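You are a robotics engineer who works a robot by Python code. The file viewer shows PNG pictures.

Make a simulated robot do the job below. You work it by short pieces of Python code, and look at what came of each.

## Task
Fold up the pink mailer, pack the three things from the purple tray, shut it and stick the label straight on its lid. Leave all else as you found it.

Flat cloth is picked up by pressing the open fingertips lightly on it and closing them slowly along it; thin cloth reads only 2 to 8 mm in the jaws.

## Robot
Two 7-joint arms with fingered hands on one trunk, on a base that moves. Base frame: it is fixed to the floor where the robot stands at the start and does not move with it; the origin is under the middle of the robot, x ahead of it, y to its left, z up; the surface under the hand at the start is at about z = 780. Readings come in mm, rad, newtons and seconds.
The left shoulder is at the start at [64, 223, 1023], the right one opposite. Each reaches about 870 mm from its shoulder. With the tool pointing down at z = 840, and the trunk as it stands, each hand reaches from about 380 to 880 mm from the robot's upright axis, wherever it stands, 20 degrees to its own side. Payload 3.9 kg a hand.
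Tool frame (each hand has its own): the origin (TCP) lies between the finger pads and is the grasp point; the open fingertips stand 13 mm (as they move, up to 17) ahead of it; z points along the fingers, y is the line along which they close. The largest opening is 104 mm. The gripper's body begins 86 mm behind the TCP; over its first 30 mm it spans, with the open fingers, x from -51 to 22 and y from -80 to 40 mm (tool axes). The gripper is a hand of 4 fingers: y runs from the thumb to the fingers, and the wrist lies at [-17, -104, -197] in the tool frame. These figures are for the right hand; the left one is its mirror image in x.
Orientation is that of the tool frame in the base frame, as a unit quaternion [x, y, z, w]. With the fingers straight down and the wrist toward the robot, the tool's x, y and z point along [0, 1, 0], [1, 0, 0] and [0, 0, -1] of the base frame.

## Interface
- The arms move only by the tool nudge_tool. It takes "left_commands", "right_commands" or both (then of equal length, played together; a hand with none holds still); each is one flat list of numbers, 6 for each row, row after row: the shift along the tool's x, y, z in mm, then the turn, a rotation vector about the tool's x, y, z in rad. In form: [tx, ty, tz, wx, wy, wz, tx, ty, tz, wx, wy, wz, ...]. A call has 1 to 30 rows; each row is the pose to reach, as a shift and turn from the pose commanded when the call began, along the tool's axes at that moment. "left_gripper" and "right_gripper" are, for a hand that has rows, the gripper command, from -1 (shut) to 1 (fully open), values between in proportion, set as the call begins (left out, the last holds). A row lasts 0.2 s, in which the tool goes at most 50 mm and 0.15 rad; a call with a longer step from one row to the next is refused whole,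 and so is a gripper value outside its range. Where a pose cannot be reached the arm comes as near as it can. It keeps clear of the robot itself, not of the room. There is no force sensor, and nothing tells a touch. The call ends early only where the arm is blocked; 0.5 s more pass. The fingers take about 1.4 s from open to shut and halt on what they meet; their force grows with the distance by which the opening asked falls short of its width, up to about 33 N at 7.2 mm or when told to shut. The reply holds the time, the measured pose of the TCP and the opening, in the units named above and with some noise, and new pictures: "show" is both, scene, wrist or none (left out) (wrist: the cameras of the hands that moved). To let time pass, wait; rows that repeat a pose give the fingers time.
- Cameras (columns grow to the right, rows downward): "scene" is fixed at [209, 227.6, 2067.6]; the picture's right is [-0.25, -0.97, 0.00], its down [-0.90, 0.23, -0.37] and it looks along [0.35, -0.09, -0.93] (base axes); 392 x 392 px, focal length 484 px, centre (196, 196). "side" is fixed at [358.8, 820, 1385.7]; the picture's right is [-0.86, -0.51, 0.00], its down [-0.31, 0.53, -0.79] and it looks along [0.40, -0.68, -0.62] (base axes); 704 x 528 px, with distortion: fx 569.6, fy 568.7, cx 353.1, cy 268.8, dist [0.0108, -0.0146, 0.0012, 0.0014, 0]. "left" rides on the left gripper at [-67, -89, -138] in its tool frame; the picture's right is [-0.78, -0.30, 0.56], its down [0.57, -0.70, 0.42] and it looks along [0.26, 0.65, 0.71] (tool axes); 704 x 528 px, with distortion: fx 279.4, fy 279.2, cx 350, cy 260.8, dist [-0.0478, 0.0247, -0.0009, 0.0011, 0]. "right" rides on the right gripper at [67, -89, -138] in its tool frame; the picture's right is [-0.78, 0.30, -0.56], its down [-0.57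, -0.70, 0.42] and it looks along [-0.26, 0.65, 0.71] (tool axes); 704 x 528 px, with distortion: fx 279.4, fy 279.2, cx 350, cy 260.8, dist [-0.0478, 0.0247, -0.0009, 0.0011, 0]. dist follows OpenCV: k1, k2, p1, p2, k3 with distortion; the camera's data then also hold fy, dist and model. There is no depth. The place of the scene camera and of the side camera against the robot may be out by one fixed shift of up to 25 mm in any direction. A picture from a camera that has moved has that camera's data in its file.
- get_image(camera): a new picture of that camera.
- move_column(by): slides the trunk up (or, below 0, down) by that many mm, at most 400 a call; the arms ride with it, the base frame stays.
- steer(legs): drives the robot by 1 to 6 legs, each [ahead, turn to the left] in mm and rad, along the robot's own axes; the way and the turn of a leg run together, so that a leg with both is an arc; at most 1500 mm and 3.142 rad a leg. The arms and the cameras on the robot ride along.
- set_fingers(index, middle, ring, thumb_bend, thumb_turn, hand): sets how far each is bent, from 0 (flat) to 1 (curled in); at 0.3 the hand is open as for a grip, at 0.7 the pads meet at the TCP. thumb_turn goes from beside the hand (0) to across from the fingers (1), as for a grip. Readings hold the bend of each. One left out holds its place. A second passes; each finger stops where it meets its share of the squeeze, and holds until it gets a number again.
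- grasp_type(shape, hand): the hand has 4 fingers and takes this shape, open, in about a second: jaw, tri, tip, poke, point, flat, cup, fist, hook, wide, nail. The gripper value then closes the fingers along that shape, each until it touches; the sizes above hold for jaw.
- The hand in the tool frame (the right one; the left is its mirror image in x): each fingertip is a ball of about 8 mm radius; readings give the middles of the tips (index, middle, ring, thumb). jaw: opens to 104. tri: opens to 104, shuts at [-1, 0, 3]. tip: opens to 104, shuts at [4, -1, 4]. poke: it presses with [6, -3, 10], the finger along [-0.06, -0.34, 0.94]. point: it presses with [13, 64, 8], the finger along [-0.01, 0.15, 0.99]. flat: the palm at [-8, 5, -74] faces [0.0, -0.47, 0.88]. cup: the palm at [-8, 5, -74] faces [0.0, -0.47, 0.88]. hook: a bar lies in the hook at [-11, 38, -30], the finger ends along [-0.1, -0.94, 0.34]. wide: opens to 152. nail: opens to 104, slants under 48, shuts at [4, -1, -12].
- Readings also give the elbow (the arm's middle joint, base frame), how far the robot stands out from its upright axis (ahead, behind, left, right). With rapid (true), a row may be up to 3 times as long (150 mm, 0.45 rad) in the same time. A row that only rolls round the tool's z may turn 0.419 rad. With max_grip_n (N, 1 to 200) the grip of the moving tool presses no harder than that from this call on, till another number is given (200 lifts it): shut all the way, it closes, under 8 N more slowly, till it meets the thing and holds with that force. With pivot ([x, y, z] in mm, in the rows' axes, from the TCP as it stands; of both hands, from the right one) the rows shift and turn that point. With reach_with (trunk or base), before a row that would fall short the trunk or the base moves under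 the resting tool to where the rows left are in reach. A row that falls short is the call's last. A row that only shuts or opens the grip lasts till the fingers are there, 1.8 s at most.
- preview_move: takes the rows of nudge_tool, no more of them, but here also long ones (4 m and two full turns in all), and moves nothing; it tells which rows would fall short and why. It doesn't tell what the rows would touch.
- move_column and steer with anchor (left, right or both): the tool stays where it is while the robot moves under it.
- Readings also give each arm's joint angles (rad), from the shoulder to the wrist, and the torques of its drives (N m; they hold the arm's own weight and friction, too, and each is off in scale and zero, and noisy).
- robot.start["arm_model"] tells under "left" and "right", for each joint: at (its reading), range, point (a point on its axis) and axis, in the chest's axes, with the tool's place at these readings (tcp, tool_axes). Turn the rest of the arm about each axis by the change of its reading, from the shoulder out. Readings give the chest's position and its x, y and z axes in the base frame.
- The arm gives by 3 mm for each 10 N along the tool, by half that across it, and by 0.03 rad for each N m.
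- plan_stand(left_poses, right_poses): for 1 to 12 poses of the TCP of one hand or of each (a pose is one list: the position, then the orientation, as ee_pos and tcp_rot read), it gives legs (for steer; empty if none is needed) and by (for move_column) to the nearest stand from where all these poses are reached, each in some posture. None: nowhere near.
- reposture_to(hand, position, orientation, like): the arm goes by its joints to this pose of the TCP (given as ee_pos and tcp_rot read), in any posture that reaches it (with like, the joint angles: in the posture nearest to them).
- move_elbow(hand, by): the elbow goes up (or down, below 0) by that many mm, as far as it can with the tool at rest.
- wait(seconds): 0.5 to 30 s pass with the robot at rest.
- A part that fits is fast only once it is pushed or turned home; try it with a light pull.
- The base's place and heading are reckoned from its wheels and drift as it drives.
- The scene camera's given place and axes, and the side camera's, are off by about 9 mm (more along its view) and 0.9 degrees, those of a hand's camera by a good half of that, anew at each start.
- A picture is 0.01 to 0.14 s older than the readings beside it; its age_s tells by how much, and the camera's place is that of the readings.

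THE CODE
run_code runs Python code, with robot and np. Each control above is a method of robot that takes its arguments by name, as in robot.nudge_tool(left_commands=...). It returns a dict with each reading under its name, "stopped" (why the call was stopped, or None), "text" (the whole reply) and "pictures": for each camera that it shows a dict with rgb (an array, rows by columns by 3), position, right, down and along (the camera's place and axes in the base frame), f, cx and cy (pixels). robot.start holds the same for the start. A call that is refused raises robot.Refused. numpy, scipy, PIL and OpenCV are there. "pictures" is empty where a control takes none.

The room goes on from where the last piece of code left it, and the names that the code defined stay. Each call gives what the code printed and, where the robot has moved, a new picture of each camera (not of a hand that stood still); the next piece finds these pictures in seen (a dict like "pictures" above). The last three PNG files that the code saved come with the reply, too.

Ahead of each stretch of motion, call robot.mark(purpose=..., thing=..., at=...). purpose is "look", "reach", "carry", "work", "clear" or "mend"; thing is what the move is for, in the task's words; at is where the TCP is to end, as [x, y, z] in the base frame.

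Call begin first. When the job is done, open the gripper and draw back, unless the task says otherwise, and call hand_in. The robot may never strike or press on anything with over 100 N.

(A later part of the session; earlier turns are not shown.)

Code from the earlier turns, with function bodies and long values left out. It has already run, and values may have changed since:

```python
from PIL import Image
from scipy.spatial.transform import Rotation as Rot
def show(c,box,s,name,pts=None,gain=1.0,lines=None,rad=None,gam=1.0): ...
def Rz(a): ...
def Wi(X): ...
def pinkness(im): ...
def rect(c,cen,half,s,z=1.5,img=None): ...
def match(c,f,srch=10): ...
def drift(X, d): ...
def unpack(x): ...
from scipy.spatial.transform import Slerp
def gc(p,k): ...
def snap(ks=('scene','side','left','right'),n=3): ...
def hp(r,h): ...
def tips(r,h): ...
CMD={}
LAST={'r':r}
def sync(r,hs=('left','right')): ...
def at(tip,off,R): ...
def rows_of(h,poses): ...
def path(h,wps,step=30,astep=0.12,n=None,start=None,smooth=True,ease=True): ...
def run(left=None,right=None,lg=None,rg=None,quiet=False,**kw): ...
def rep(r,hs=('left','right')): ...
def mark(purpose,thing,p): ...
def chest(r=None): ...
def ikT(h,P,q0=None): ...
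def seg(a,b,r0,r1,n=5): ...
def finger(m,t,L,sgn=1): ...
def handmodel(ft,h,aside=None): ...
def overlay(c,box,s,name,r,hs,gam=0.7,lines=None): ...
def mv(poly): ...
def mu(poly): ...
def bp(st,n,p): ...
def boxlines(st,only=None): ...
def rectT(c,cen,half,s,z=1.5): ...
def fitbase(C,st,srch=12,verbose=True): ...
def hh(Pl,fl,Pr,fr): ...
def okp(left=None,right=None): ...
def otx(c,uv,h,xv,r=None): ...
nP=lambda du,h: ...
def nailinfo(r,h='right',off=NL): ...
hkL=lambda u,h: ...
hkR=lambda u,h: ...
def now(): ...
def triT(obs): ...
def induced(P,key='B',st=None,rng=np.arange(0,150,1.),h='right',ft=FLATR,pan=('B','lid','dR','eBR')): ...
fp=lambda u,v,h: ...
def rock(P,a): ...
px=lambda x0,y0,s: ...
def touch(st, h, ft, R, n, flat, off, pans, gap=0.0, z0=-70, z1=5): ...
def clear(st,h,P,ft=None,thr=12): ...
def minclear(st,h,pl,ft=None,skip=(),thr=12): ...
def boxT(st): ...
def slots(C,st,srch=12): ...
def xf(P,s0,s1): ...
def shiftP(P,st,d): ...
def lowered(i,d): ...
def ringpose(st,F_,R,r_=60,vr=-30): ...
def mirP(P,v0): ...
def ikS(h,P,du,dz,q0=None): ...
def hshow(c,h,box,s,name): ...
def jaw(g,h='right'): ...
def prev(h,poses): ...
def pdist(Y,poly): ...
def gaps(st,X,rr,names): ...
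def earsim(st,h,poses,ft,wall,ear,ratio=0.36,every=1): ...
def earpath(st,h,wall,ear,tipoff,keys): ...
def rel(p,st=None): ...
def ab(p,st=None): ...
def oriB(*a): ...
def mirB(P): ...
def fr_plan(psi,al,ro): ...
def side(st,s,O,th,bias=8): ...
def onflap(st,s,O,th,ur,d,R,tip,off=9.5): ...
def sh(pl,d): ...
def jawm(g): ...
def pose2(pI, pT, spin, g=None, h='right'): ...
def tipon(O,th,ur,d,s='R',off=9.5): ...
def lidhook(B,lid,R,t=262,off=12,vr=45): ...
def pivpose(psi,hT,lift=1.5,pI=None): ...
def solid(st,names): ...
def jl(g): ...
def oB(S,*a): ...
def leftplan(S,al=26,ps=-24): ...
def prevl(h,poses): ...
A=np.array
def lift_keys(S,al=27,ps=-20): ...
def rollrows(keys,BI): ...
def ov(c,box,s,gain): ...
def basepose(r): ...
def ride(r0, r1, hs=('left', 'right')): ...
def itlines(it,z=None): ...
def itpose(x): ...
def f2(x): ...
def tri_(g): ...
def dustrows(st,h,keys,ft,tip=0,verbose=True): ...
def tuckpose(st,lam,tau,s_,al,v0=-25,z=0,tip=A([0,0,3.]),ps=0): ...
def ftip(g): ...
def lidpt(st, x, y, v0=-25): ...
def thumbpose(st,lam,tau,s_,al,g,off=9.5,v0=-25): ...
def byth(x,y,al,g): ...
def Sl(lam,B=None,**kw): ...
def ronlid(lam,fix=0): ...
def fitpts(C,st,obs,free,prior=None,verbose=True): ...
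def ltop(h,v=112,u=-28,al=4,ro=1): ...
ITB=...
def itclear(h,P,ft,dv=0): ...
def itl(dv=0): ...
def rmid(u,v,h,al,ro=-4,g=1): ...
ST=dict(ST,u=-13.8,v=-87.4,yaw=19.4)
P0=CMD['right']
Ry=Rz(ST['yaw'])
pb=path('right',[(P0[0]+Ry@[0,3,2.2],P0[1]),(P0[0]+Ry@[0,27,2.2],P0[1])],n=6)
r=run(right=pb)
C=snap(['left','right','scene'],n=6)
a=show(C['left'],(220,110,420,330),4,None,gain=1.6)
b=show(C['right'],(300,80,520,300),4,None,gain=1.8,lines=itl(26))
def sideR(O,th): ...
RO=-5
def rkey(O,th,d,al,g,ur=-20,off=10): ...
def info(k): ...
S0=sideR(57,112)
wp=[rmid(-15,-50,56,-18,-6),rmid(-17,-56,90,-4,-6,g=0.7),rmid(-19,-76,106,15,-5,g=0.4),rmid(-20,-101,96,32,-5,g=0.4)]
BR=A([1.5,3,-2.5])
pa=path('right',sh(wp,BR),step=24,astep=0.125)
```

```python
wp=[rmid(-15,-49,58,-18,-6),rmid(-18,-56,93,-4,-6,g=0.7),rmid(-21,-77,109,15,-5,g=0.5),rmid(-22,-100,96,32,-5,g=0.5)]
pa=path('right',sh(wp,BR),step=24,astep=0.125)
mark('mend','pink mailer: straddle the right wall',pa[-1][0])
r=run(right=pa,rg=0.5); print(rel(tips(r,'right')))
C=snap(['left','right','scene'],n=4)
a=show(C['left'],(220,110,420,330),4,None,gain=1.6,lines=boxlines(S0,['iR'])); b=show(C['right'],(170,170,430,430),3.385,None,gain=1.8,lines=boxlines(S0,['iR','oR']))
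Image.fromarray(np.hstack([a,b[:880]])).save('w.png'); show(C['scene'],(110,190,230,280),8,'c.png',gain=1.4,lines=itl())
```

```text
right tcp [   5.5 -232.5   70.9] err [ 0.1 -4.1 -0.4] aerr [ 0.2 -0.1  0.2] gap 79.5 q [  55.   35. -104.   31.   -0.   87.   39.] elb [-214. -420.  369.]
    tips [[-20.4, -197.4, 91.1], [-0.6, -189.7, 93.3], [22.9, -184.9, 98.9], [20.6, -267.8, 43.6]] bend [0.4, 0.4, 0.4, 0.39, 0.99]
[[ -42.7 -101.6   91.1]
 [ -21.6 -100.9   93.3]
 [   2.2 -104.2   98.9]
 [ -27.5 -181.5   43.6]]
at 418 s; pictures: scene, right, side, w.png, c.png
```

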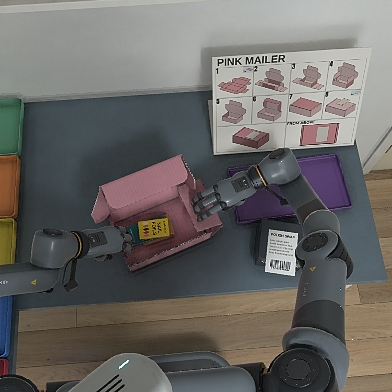

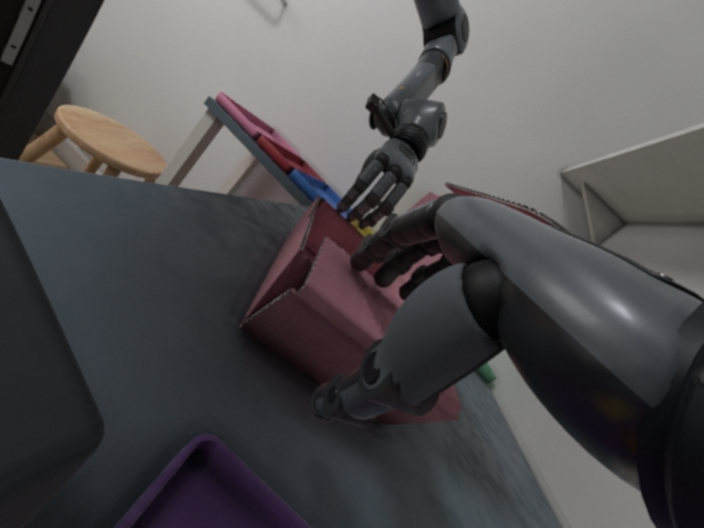

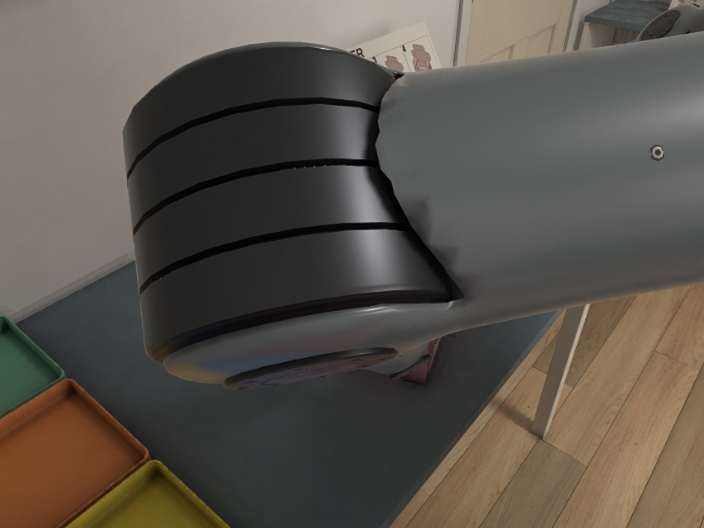

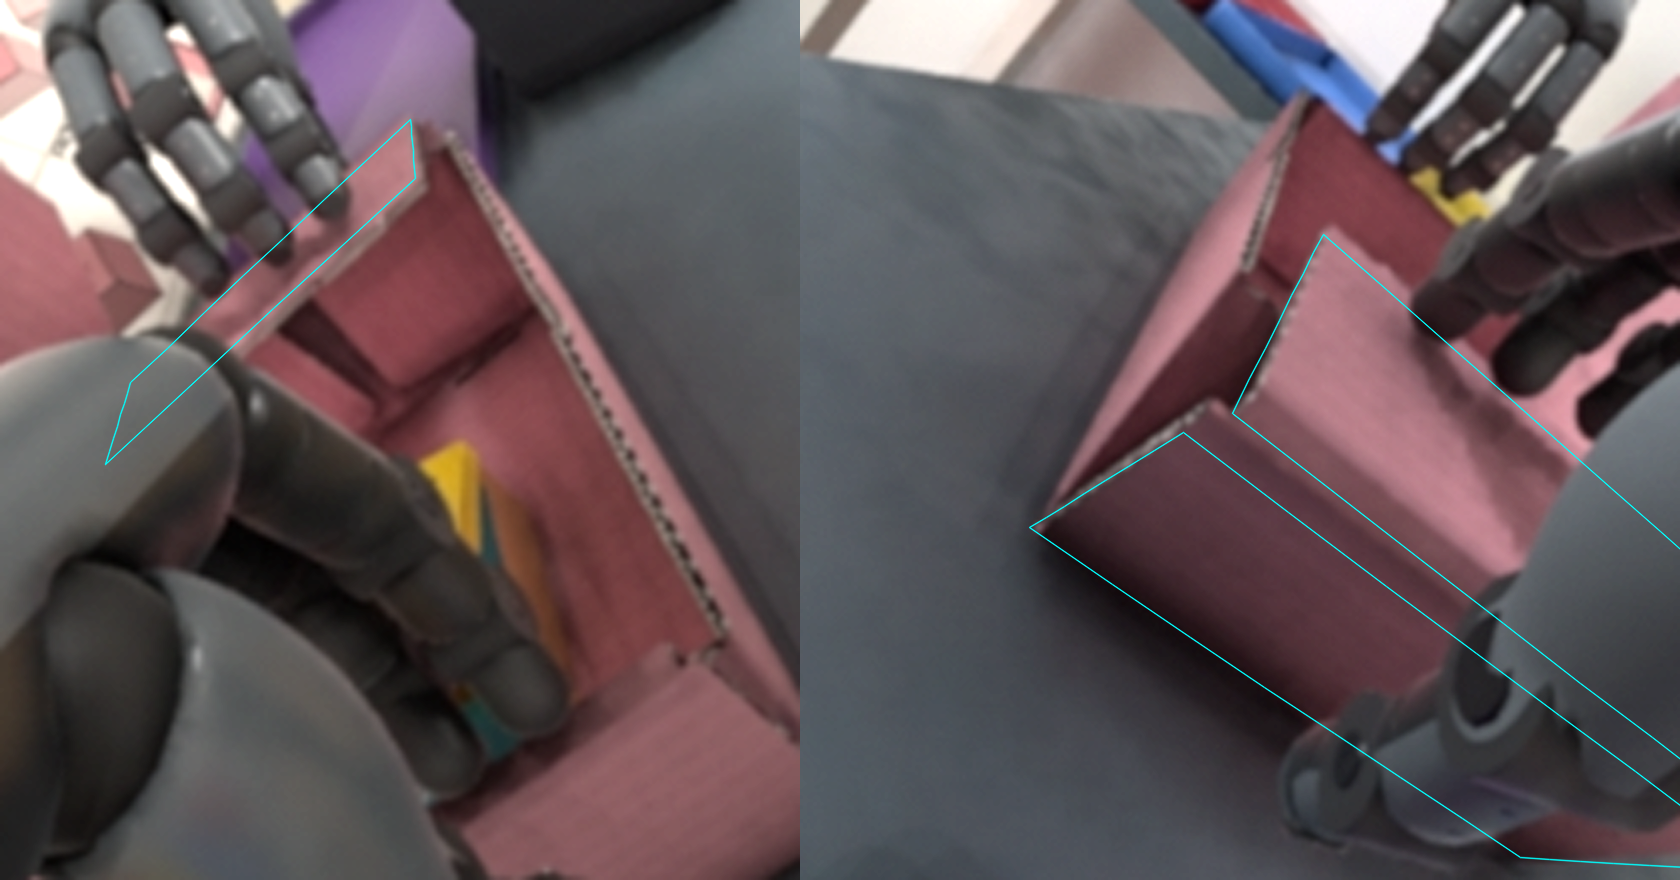

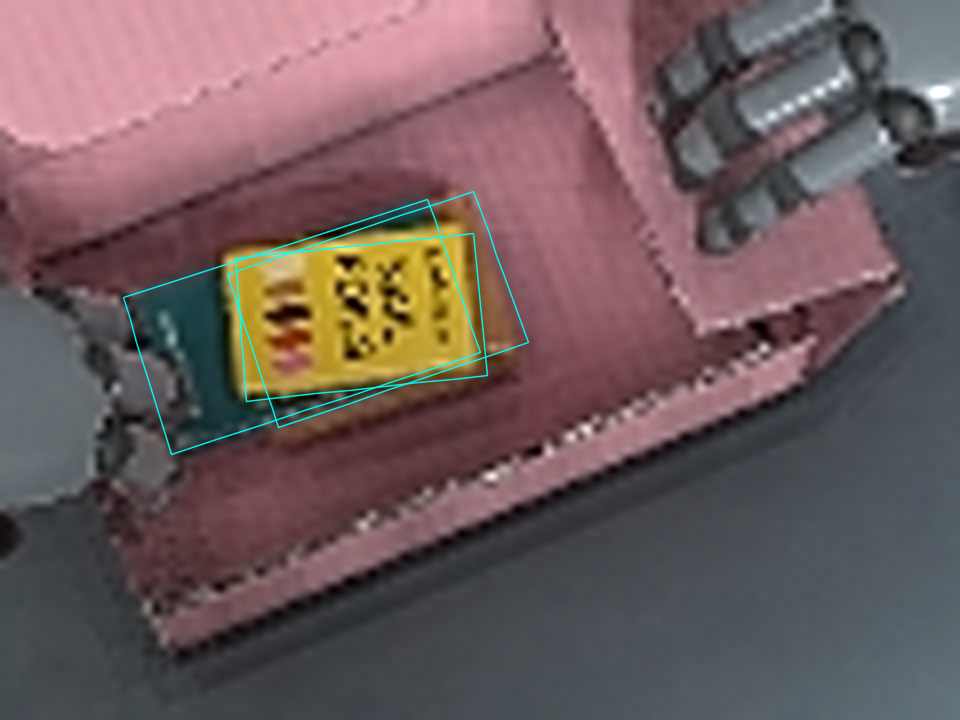

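```python
BR=A([0.3,3.5,-1.5])
K1=[(62,112,53,32,0),(70,109,52,31,0),(80,105,50,28,0),(87,103,48,26,0),(90,109,48,23,0),(90,119,47.5,20,0)]
w=sh([info(k) for k in K1],BR)
pa=path('right',w[:1],n=4,ease=False); pb=path('right',w[1:],start=w[0],step=9); print(len(pb))
if okp(right=pa+pb):
    mark('mend','pink mailer: roll the right inner wall over the ears again',pb[-1][0])
    r=run(right=pa+pb,rg=0); print(rel(tips(r,'right')))
    C=snap(['left','right','scene'],n=4); S0=sideR(90,119)
    a=show(C['left'],(220,110,420,330),4,None,gain=1.6,lines=boxlines(S0,['iR'])); b=show(C['right'],(170,170,430,430),3.385,None,gain=1.8,lines=boxlines(S0,['iR','oR']))
    Image.fromarray(np.hstack([a,b[:880]])).save('w.png'); show(C['scene'],(110,190,230,280),8,'c.png',gain=1.4)
```

```text
(62, 112, 53, 32, 0) mid [-20.  -98.1  87.2] thumb s,off 64 0.8 h@ear 75.3 tip [-76.2  79.4] {'oR': (0.8, 't10'), 'tR': (3.6, 't9'), 'iR': (-1.2, 'i11')} mg 31 0
(70, 109, 52, 31, 0) mid [-20.  -87.8  86.4] thumb s,off 59 0.5 h@ear 75.9 tip [-65.7  76.8] {'oR': (0.5, 't10'), 'tR': (6.1, 't9'), 'iR': (-1.2, 'i11'), 'dR': (11.5, 'r4')} mg 34 0
(80, 105, 50, 28, 0) mid [-20.  -75.7  83.9] thumb s,off 55 0.2 h@ear 77.3 tip [-52.7  71.8] {'oR': (0.2, 't10'), 'tR': (9.2, 't9'), 'iR': (-1.2, 'i11'), 'dR': (11.2, 'r2')} mg 40 0
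(87, 103, 48, 26, 0) mid [-20.  -67.9  80.3] thumb s,off 52 0.1 h@ear 78.5 tip [-44.  66.] {'oR': (0.1, 't10'), 'tR': (11.8, 't8'), 'iR': (-1.2, 'i11'), 'dR': (9.4, 'palm')} mg 43 0
(90, 109, 48, 23, 0) mid [-20.  -63.9  72.2] thumb s,off 47 0.2 h@ear 79.3 tip [-42.6  54.3] {'oR': (0.2, 't10'), 'iR': (-1.1, 'i11'), 'dR': (7.8, 'palm')} mg 47 0
(90, 119, 47.5, 20, 0) mid [-20.  -65.8  63.6] thumb s,off 41 3.3 h@ear 79.5 tip [-47.4  42. ] {'oR': (3.3, 't10'), 'iR': (-1.0, 'i11'), 'dR': (7.6, 'palm')} mg 50 0
6
right tcp [ -10.3 -190.    53.7] err [-1.  -2.8  0.3] aerr [ 0.2 -0.4  0.4] gap 52.7 q [  59.   43. -103.   55.  -10.   63.   45.] elb [-210. -451.  403.]
    tips [[-31.7, -162.5, 60.2], [-12.6, -155.6, 62.3], [7.9, -149.1, 66.7], [2.4, -221.2, 38.5]] bend [0.49, 0.5, 0.5, 0.5, 1.0]
[[ -41.8  -64.9   60.2]
 [ -21.6  -64.7   62.3]
 [  -0.1  -65.4   66.7]
 [ -29.2 -131.6   38.5]]
at 422 s; pictures: scene, right, side, w.png, c.png
```

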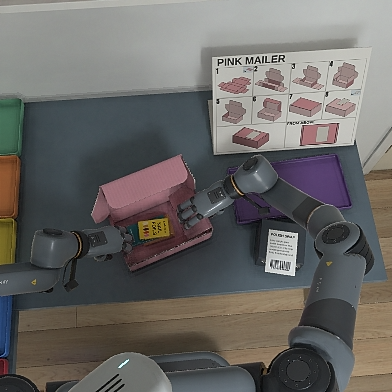

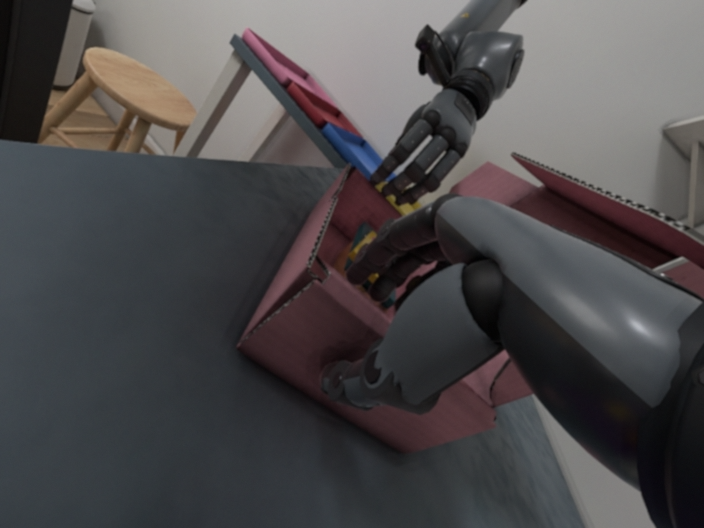

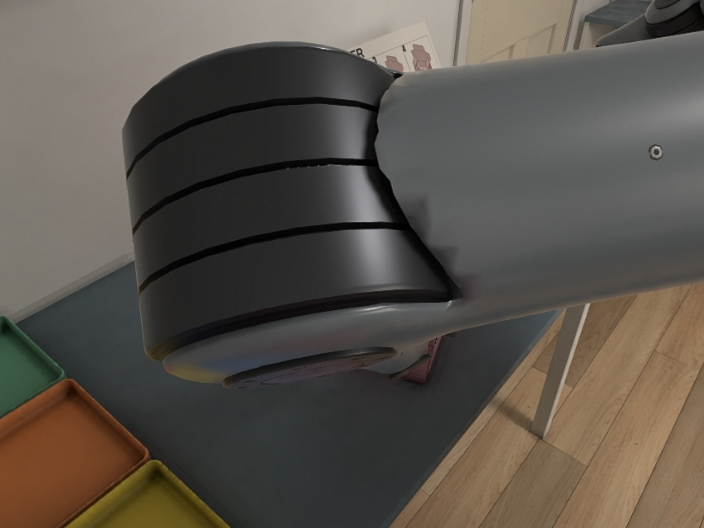

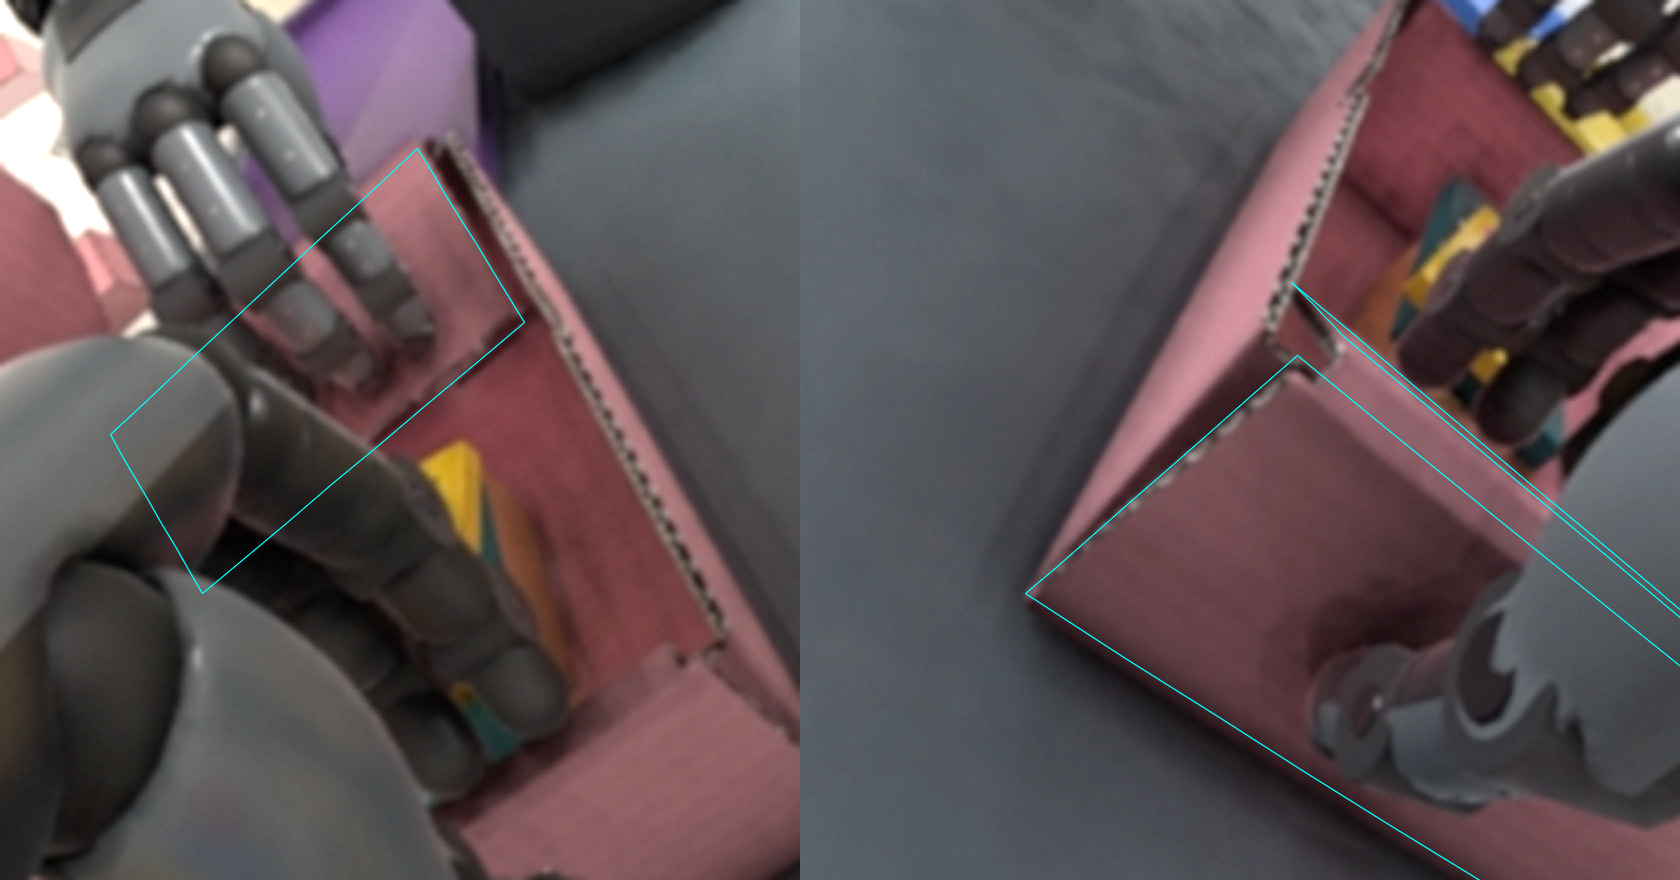

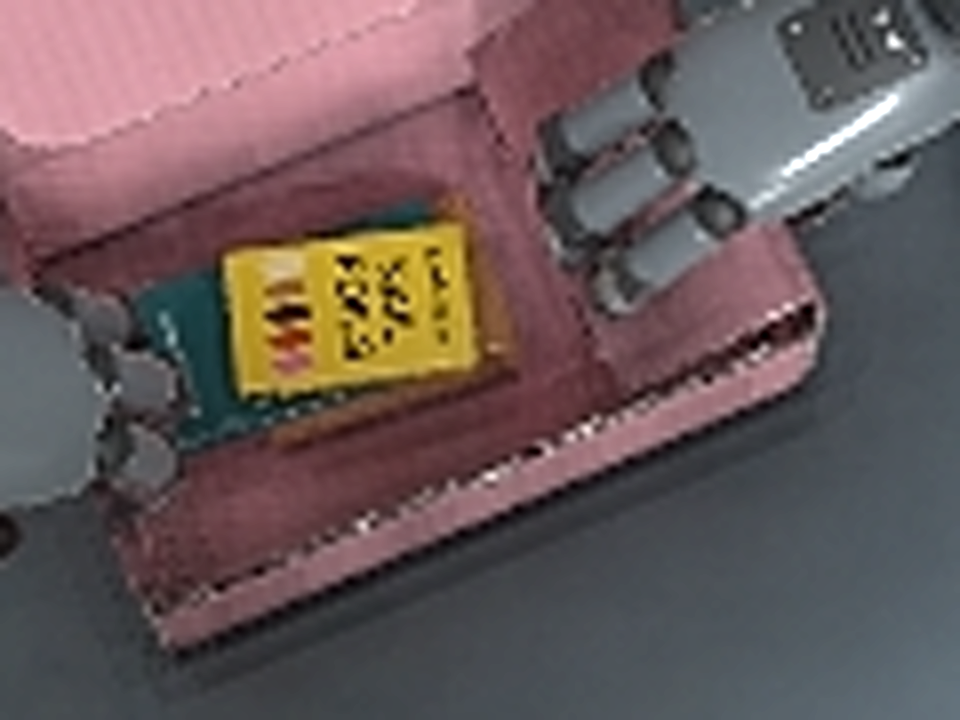

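```python
fin=(ab((-28.5,-114.8,39))+A([0.5,3,-0.5]),oriB(90,3,-4))
P0=CMD['right']; sl=Slerp([0,1],Rot.from_matrix([P0[1],fin[1]]))
pC=[(P0[0]+(fin[0]-P0[0])*np.array([s,s,t]),sl(t).as_matrix()) for s,t in ((.08,.2),(.2,.42),(.36,.62),(.54,.78),(.72,.9),(.88,.97),(1,1),(1,1))]
print(rel(P0[0]),clear(sideR(90,180),'right',fin,jawm(-.85),12))
if okp(right=pC):
    mark('mend','pink mailer: right inner wall out against the ears',fin[0])
    r=run(right=pC,rg=-1,max_grip_n=200); print(r['right_fingertips'],rel(tips(r,'right')),r['right_joint torques'])
    C=snap(['left','right'],n=6); S0=sideR(90,180)
    a=show(C['left'],(260,120,380,252),6.67,None,gain=1.8); b=show(C['right'],(200,170,430,400),3.83,None,gain=1.8)
    Image.fromarray(np.hstack([a[:878],b[:878]])).save('w.png')
```

```text
[-28.8 -95.7  53.4] {'eFR': (0.3, 't10', 'out'), 'eBR': (5.4, 'r11', 'in'), 'oR': (-2.7, 't10', 'out'), 'iR': (1.3, 'r11', 'out'), 'dR': (7.3, 'palm', 'out')}
right tcp [  -4.5 -204.2   39.5] err [-2.4 -2.   1. ] aerr [ 0.  -0.2  0.4] gap 23.7 q [  67.   45. -110.   63.  -21.   49.   57.] elb [-203. -452.  435.]
    tips [[-16.6, -191.4, 36.7], [0.7, -183.8, 37.6], [18.0, -176.8, 43.0], [0.3, -219.5, 37.3]] bend [0.63, 0.63, 0.62, 0.61, 1.0]
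[[7.3, 16.0, 3.1], [-11.6, 17.2, 3.6], [-30.6, 18.2, -0.3], [0.9, -16.1, 1.3]] [[ -37.2  -97.1   36.7]
 [ -18.3  -95.8   37.6]
 [   0.3  -94.9   43. ]
 [ -30.6 -129.2   37.3]] [17.46, 5.56, 9.59, -2.61, 0.8, 0.24, -0.16]
at 424 s; pictures: scene, right, side, w.png
```

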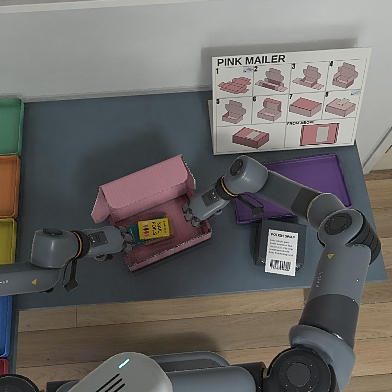

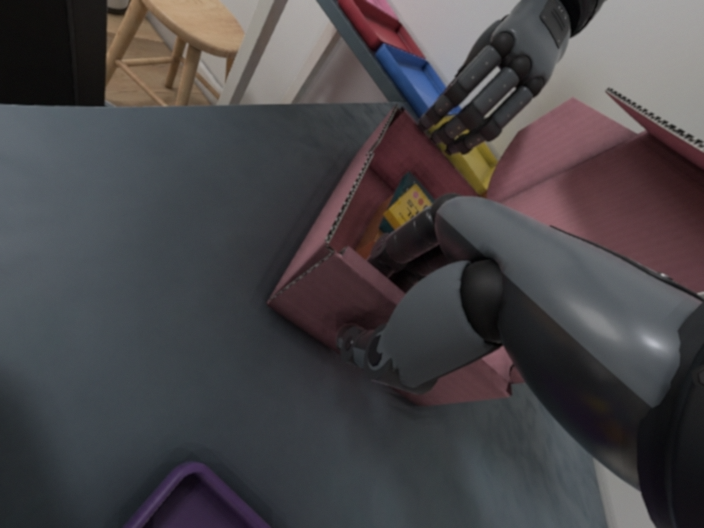

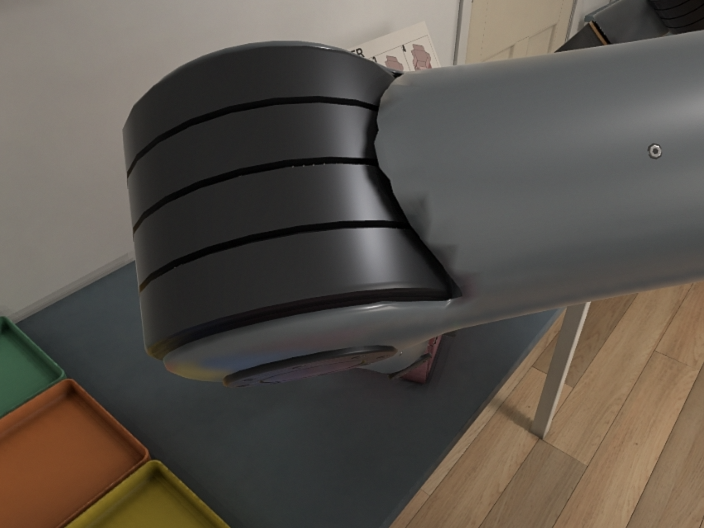

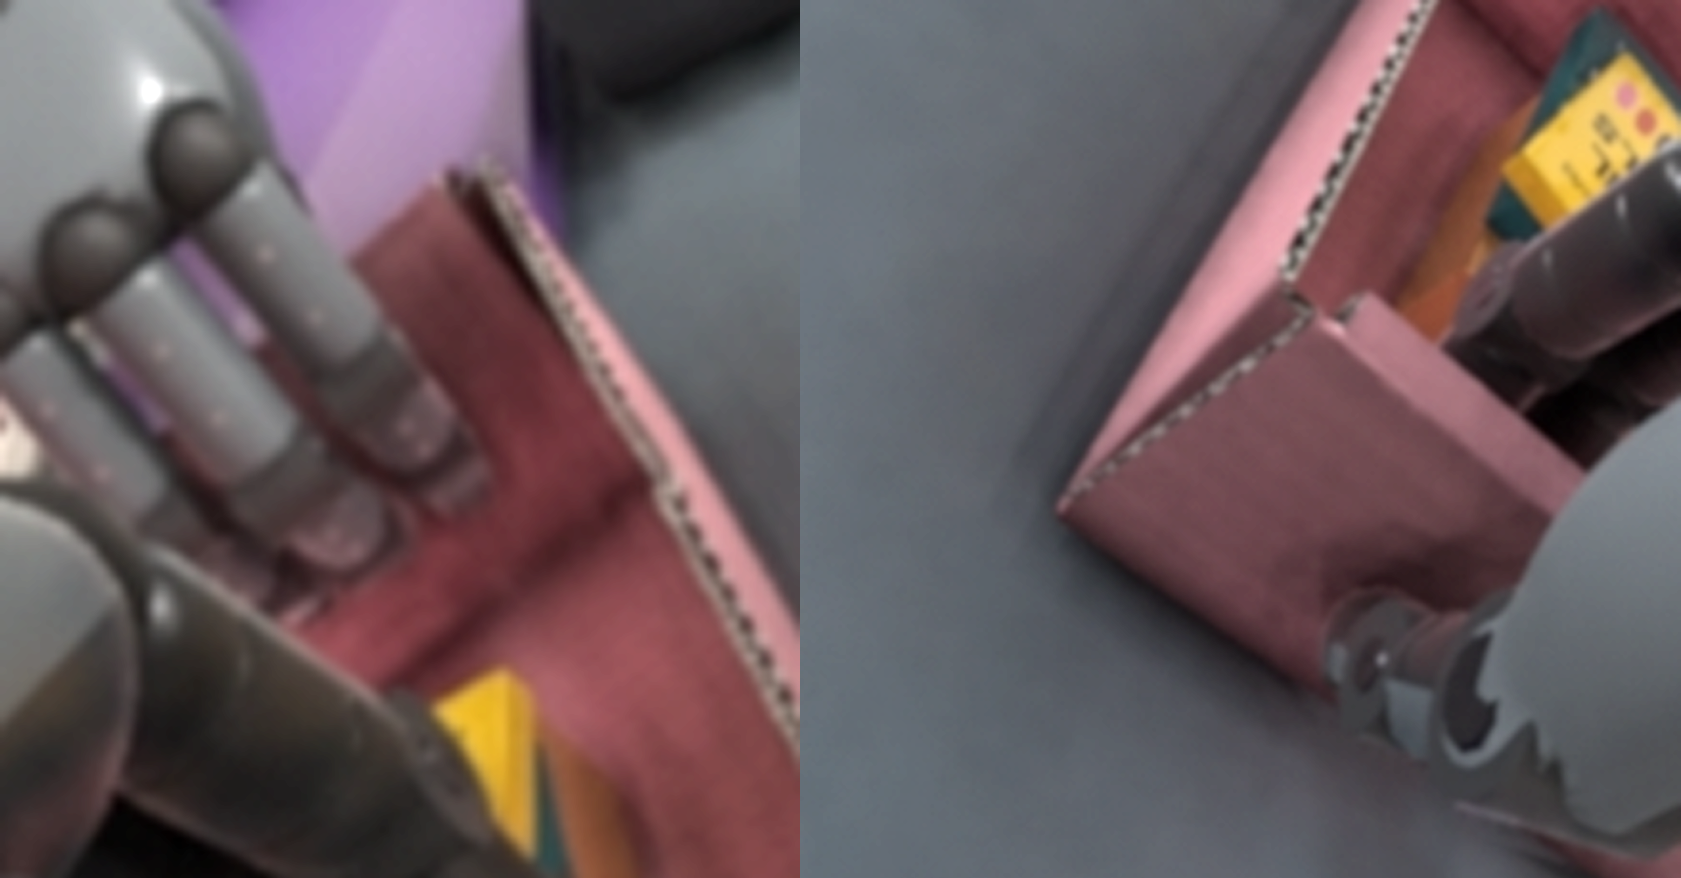

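```python
P0=CMD['right']; P1=(P0[0]+Rz(ST['yaw'])@[0,-2.5,3.5],P0[1])
r=run(right=path('right',[P1],n=4),rg=-1); print(r['right_fingertips'],rel(tips(r,'right')),r['right_joint torques']); TQR=A(r['right_joint torques'])
C=snap(['left','right'],n=8); C0=C
a=show(C['left'],(260,120,380,252),6.67,None,gain=1.8); b=show(C['right'],(250,200,400,350),5.86,None,gain=1.8)
Image.fromarray(np.hstack([a[:878],b[:878]])).save('w.png')
```

```text
right tcp [  -2.8 -206.1   42.2] err [-1.6 -1.6  0.2] aerr [ 0.1 -0.3  0.4] gap 7.2 q [  67.   46. -110.   64.  -21.   49.   57.] elb [-203. -452.  441.]
    tips [[-13.5, -199.7, 39.3], [4.3, -193.0, 38.9], [21.3, -184.9, 45.6], [-0.2, -215.6, 40.5]] bend [0.7, 0.69, 0.68, 0.66, 1.0]
[[8.1, 9.5, 2.8], [-10.9, 9.7, 4.6], [-30.0, 11.8, -0.5], [0.9, -9.9, 1.1]] [[ -37.  -106.    39.3]
 [ -18.  -105.6   38.9]
 [   0.7 -103.7   45.6]
 [ -29.8 -125.5   40.5]] [18.42, 4.37, 11.69, -1.35, 1.23, 0.34, -0.16]
at 426 s; pictures: scene, right, side, w.png
```

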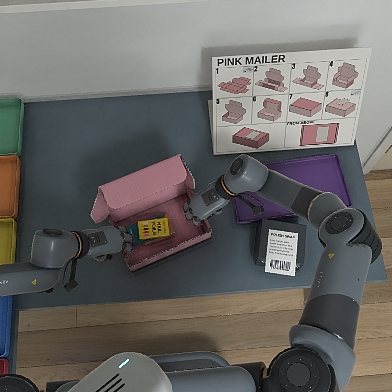

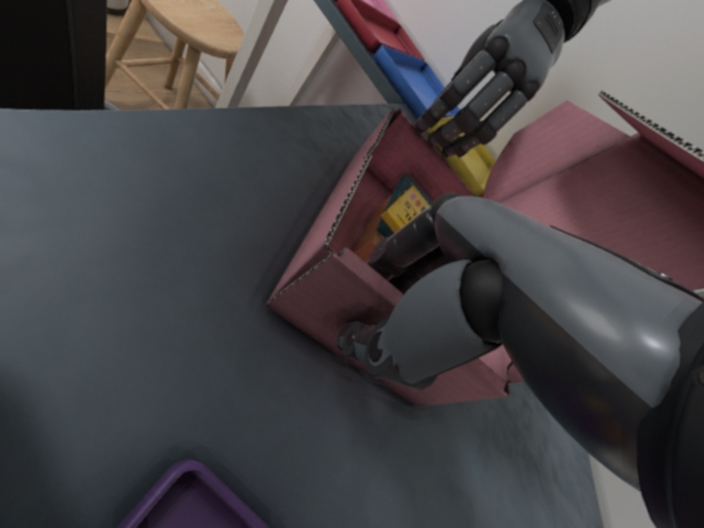

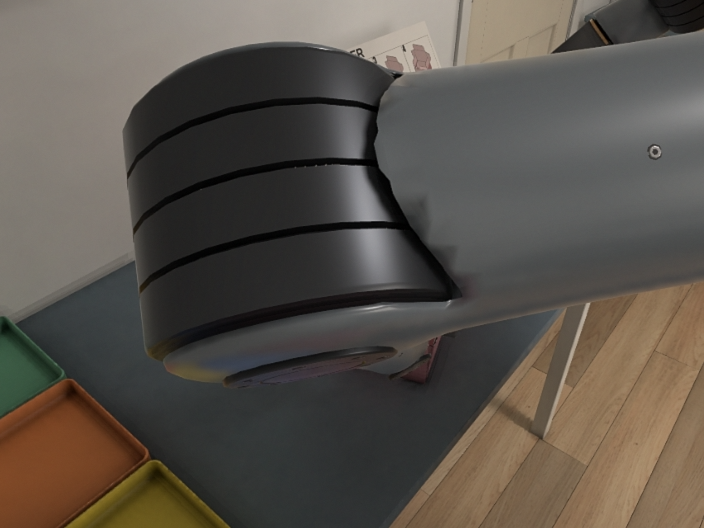

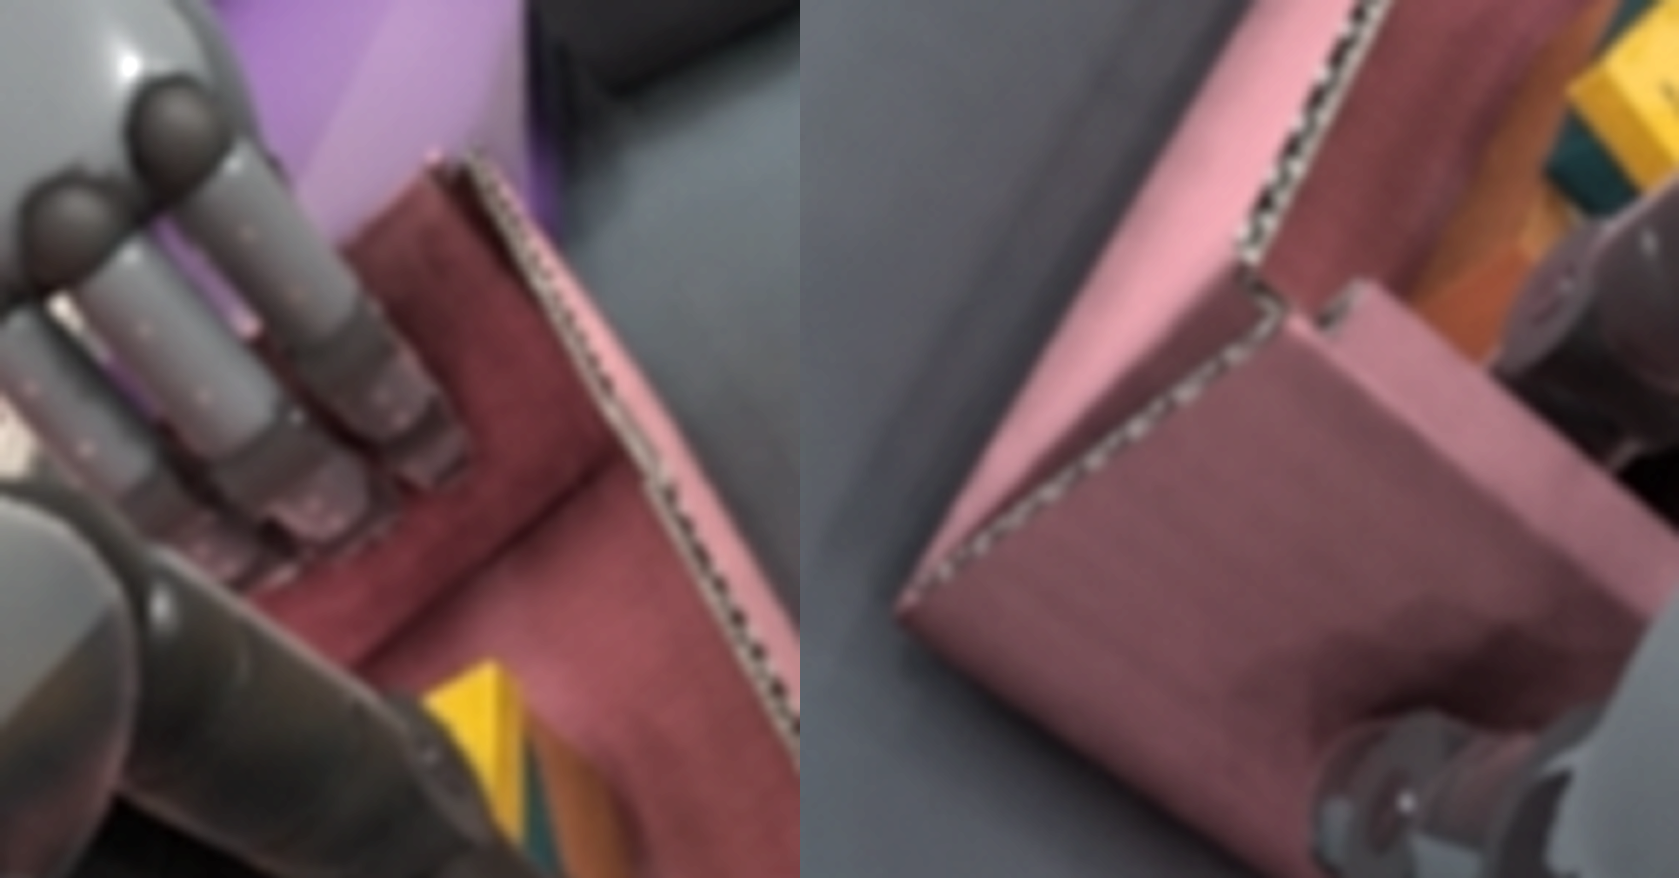

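```python
P0=CMD['right']; P1=(P0[0]+Rz(ST['yaw'])@[0,1,-14],P0[1])
mark('work','pink mailer: press the right inner wall down into its slots',P1[0])
r=run(right=path('right',[P1],n=6)); print(r['right_fingertips'],rel(tips(r,'right')),A(r['right_joint torques'])-TQR)
C=snap(['left','right'],n=8)
a=show(C['left'],(260,120,380,252),6.67,None,gain=1.8); b=show(C['right'],(250,200,400,350),5.86,None,gain=1.8)
Image.fromarray(np.hstack([a[:878],b[:878]])).save('w.png')
```

```text
right tcp [  -1.4 -206.    38.7] err [ 0.1 -2.4 10.7] aerr [ 0.4 -0.6  0.3] gap 5.2 q [  66.   45. -110.   63.  -21.   49.   56.] elb [-200. -448.  435.]
    tips [[-12.1, -199.6, 35.8], [6.2, -194.4, 35.9], [23.1, -186.4, 43.1], [1.2, -215.5, 37.0]] bend [0.7, 0.69, 0.69, 0.66, 1.0]
[[8.1, 9.5, 2.8], [-10.8, 8.1, 4.1], [-29.9, 10.3, -1.4], [0.9, -9.9, 1.1]] [[ -35.6 -106.4   35.8]
 [ -16.7 -107.6   35.9]
 [   1.9 -105.6   43.1]
 [ -28.4 -125.8   37. ]] [-7.8 -3.1 -8.   0.5 -1.6 -1.  -0.1]
at 427 s; pictures: scene, right, side, w.png
```

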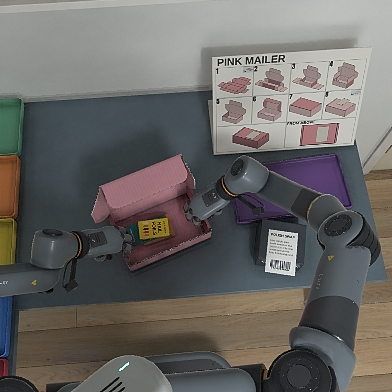

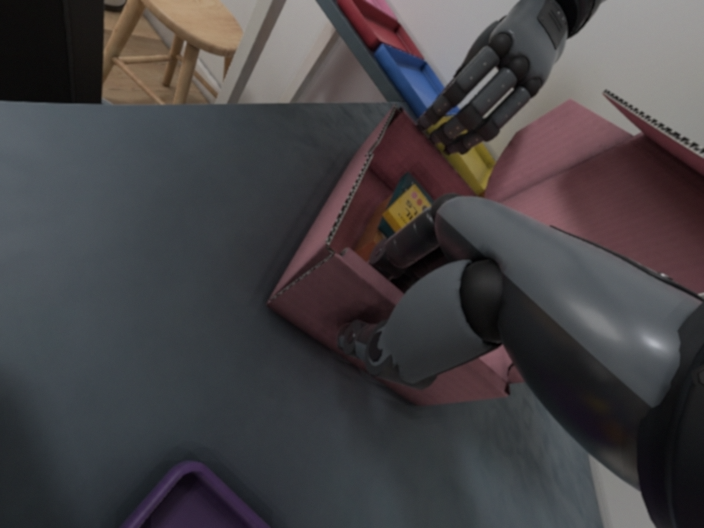

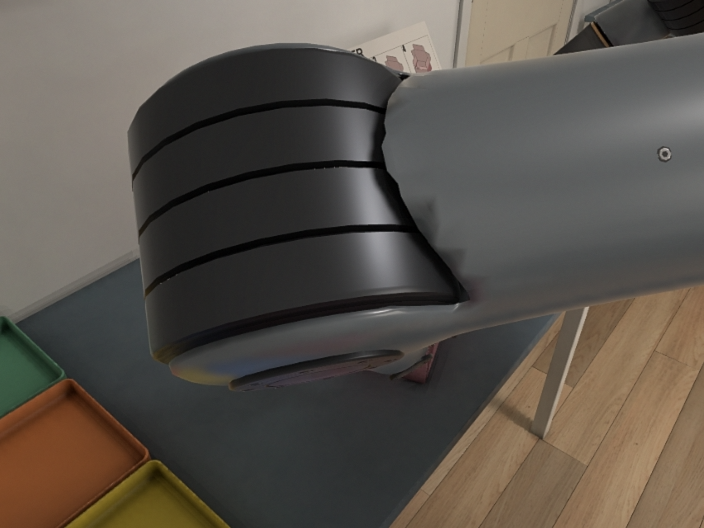

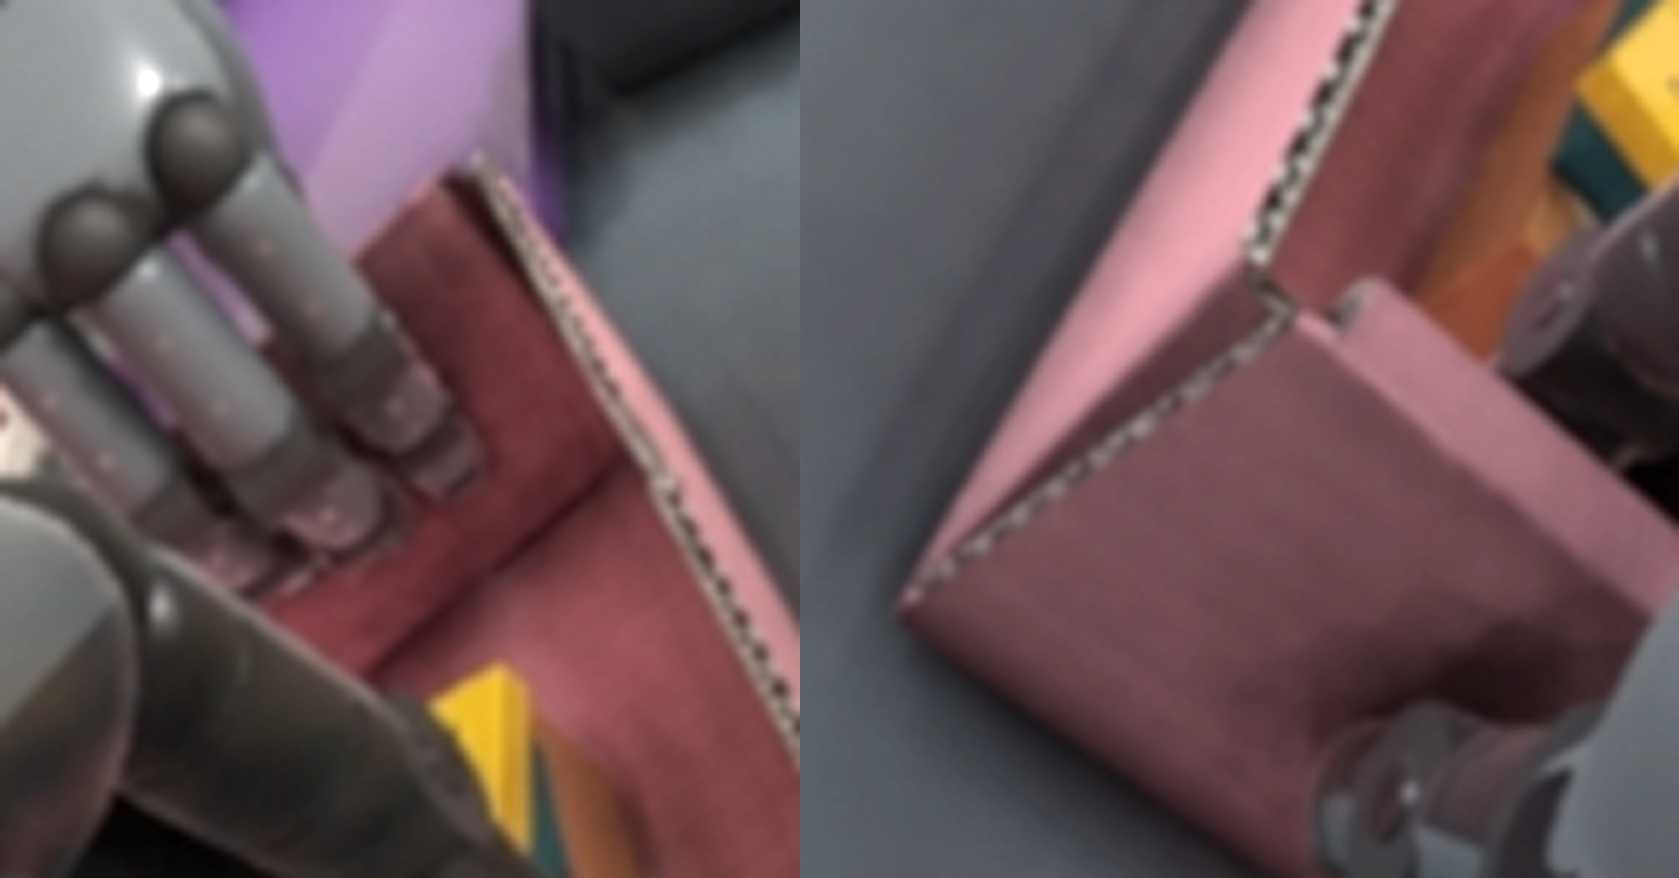

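```python
CA=C
P0=CMD['right']; Ry=Rz(ST['yaw']); GR=jawm(-0.5)
def rtop(h,v=-113.5,u=-22,al=4,ro=-4): return at(ab((u,v,h)),GR[1],oriB(90,al,ro))
p0=[(P0[0]+[0,0,z],P0[1]) for z in (3,6,7.5)]
BR=A([1.5,2,-0.5])
w=[(P0[0]+[0,0,34],P0[1]),sh([rtop(90,-97)],BR)[0],sh([rtop(95,-108)],BR)[0],sh([rtop(89)],BR)[0]]
pa=path('right',w,start=p0[-1],step=15); print(len(pa))
S0=sideR(90,180); print([ (rel(P[0]-BR+P[1]@GR[1]).tolist(),{k:v[0] for k,v in clear(S0,'right',(P[0]-BR,P[1]),GR,8).items() if k[0]!='e'}) for P in pa])
mark('reach','pink mailer: top of the right wall',pa[-1][0])
r=run(right=p0,rg=-0.5,quiet=True); print(r['right_finger_gap'])
if r['right_finger_gap']>20:
    r=run(right=pa); print(r['right_fingertips'],rel(tips(r,'right'))); TQR=A(r['right_joint torques'])
C=snap(['left','right'],n=10); C0=C
a=show(C['left'],(260,100,380,232),6.67,None,gain=1.8); b=show(C['right'],(250,200,430,380),4.89,None,gain=1.8,pts=tips(r,'right')-[0,0,12])
Image.fromarray(np.hstack([a[:878],b[:878]])).save('w.png')
```

```text
7
[([-17.9, -93.9, 42.5], {'iR': 7.5}), ([-17.9, -93.9, 52.8], {'iR': 7.5, 'dR': 6.3}), ([-18.2, -94.0, 65.6], {'iR': 7.4, 'dR': 6.9}), ([-20.3, -94.9, 80.7], {'iR': 7.5}), ([-22.1, -97.6, 90.8], {}), ([-22.0, -107.7, 95.0], {}), ([-22.0, -113.5, 89.0], {'oR': 6.0, 'tR': 3.9, 'iR': 5.3})]
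25.8
right tcp [   0.6 -225.5   89.7] err [-0.5 -2.1 -0.6] aerr [-0.1 -0.1  0.4] gap 24.9 q [  71.   53. -111.   70.  -21.   51.   58.] elb [-206. -472.  474.]
    tips [[-14.3, -207.8, 87.3], [4.0, -201.3, 87.7], [21.7, -195.5, 93.7], [8.5, -246.1, 86.1]] bend [0.59, 0.6, 0.6, 0.6, 1.0]
[[8.2, 21.5, 3.3], [-11.2, 21.4, 4.3], [-30.2, 21.2, -0.4], [-0.2, -22.2, 2.1]] [[ -40.5 -113.4   87.3]
 [ -21.  -113.3   87.7]
 [  -2.4 -113.7   93.7]
 [ -31.7 -157.1   86.1]]
at 430 s; pictures: scene, right, side, w.png
```

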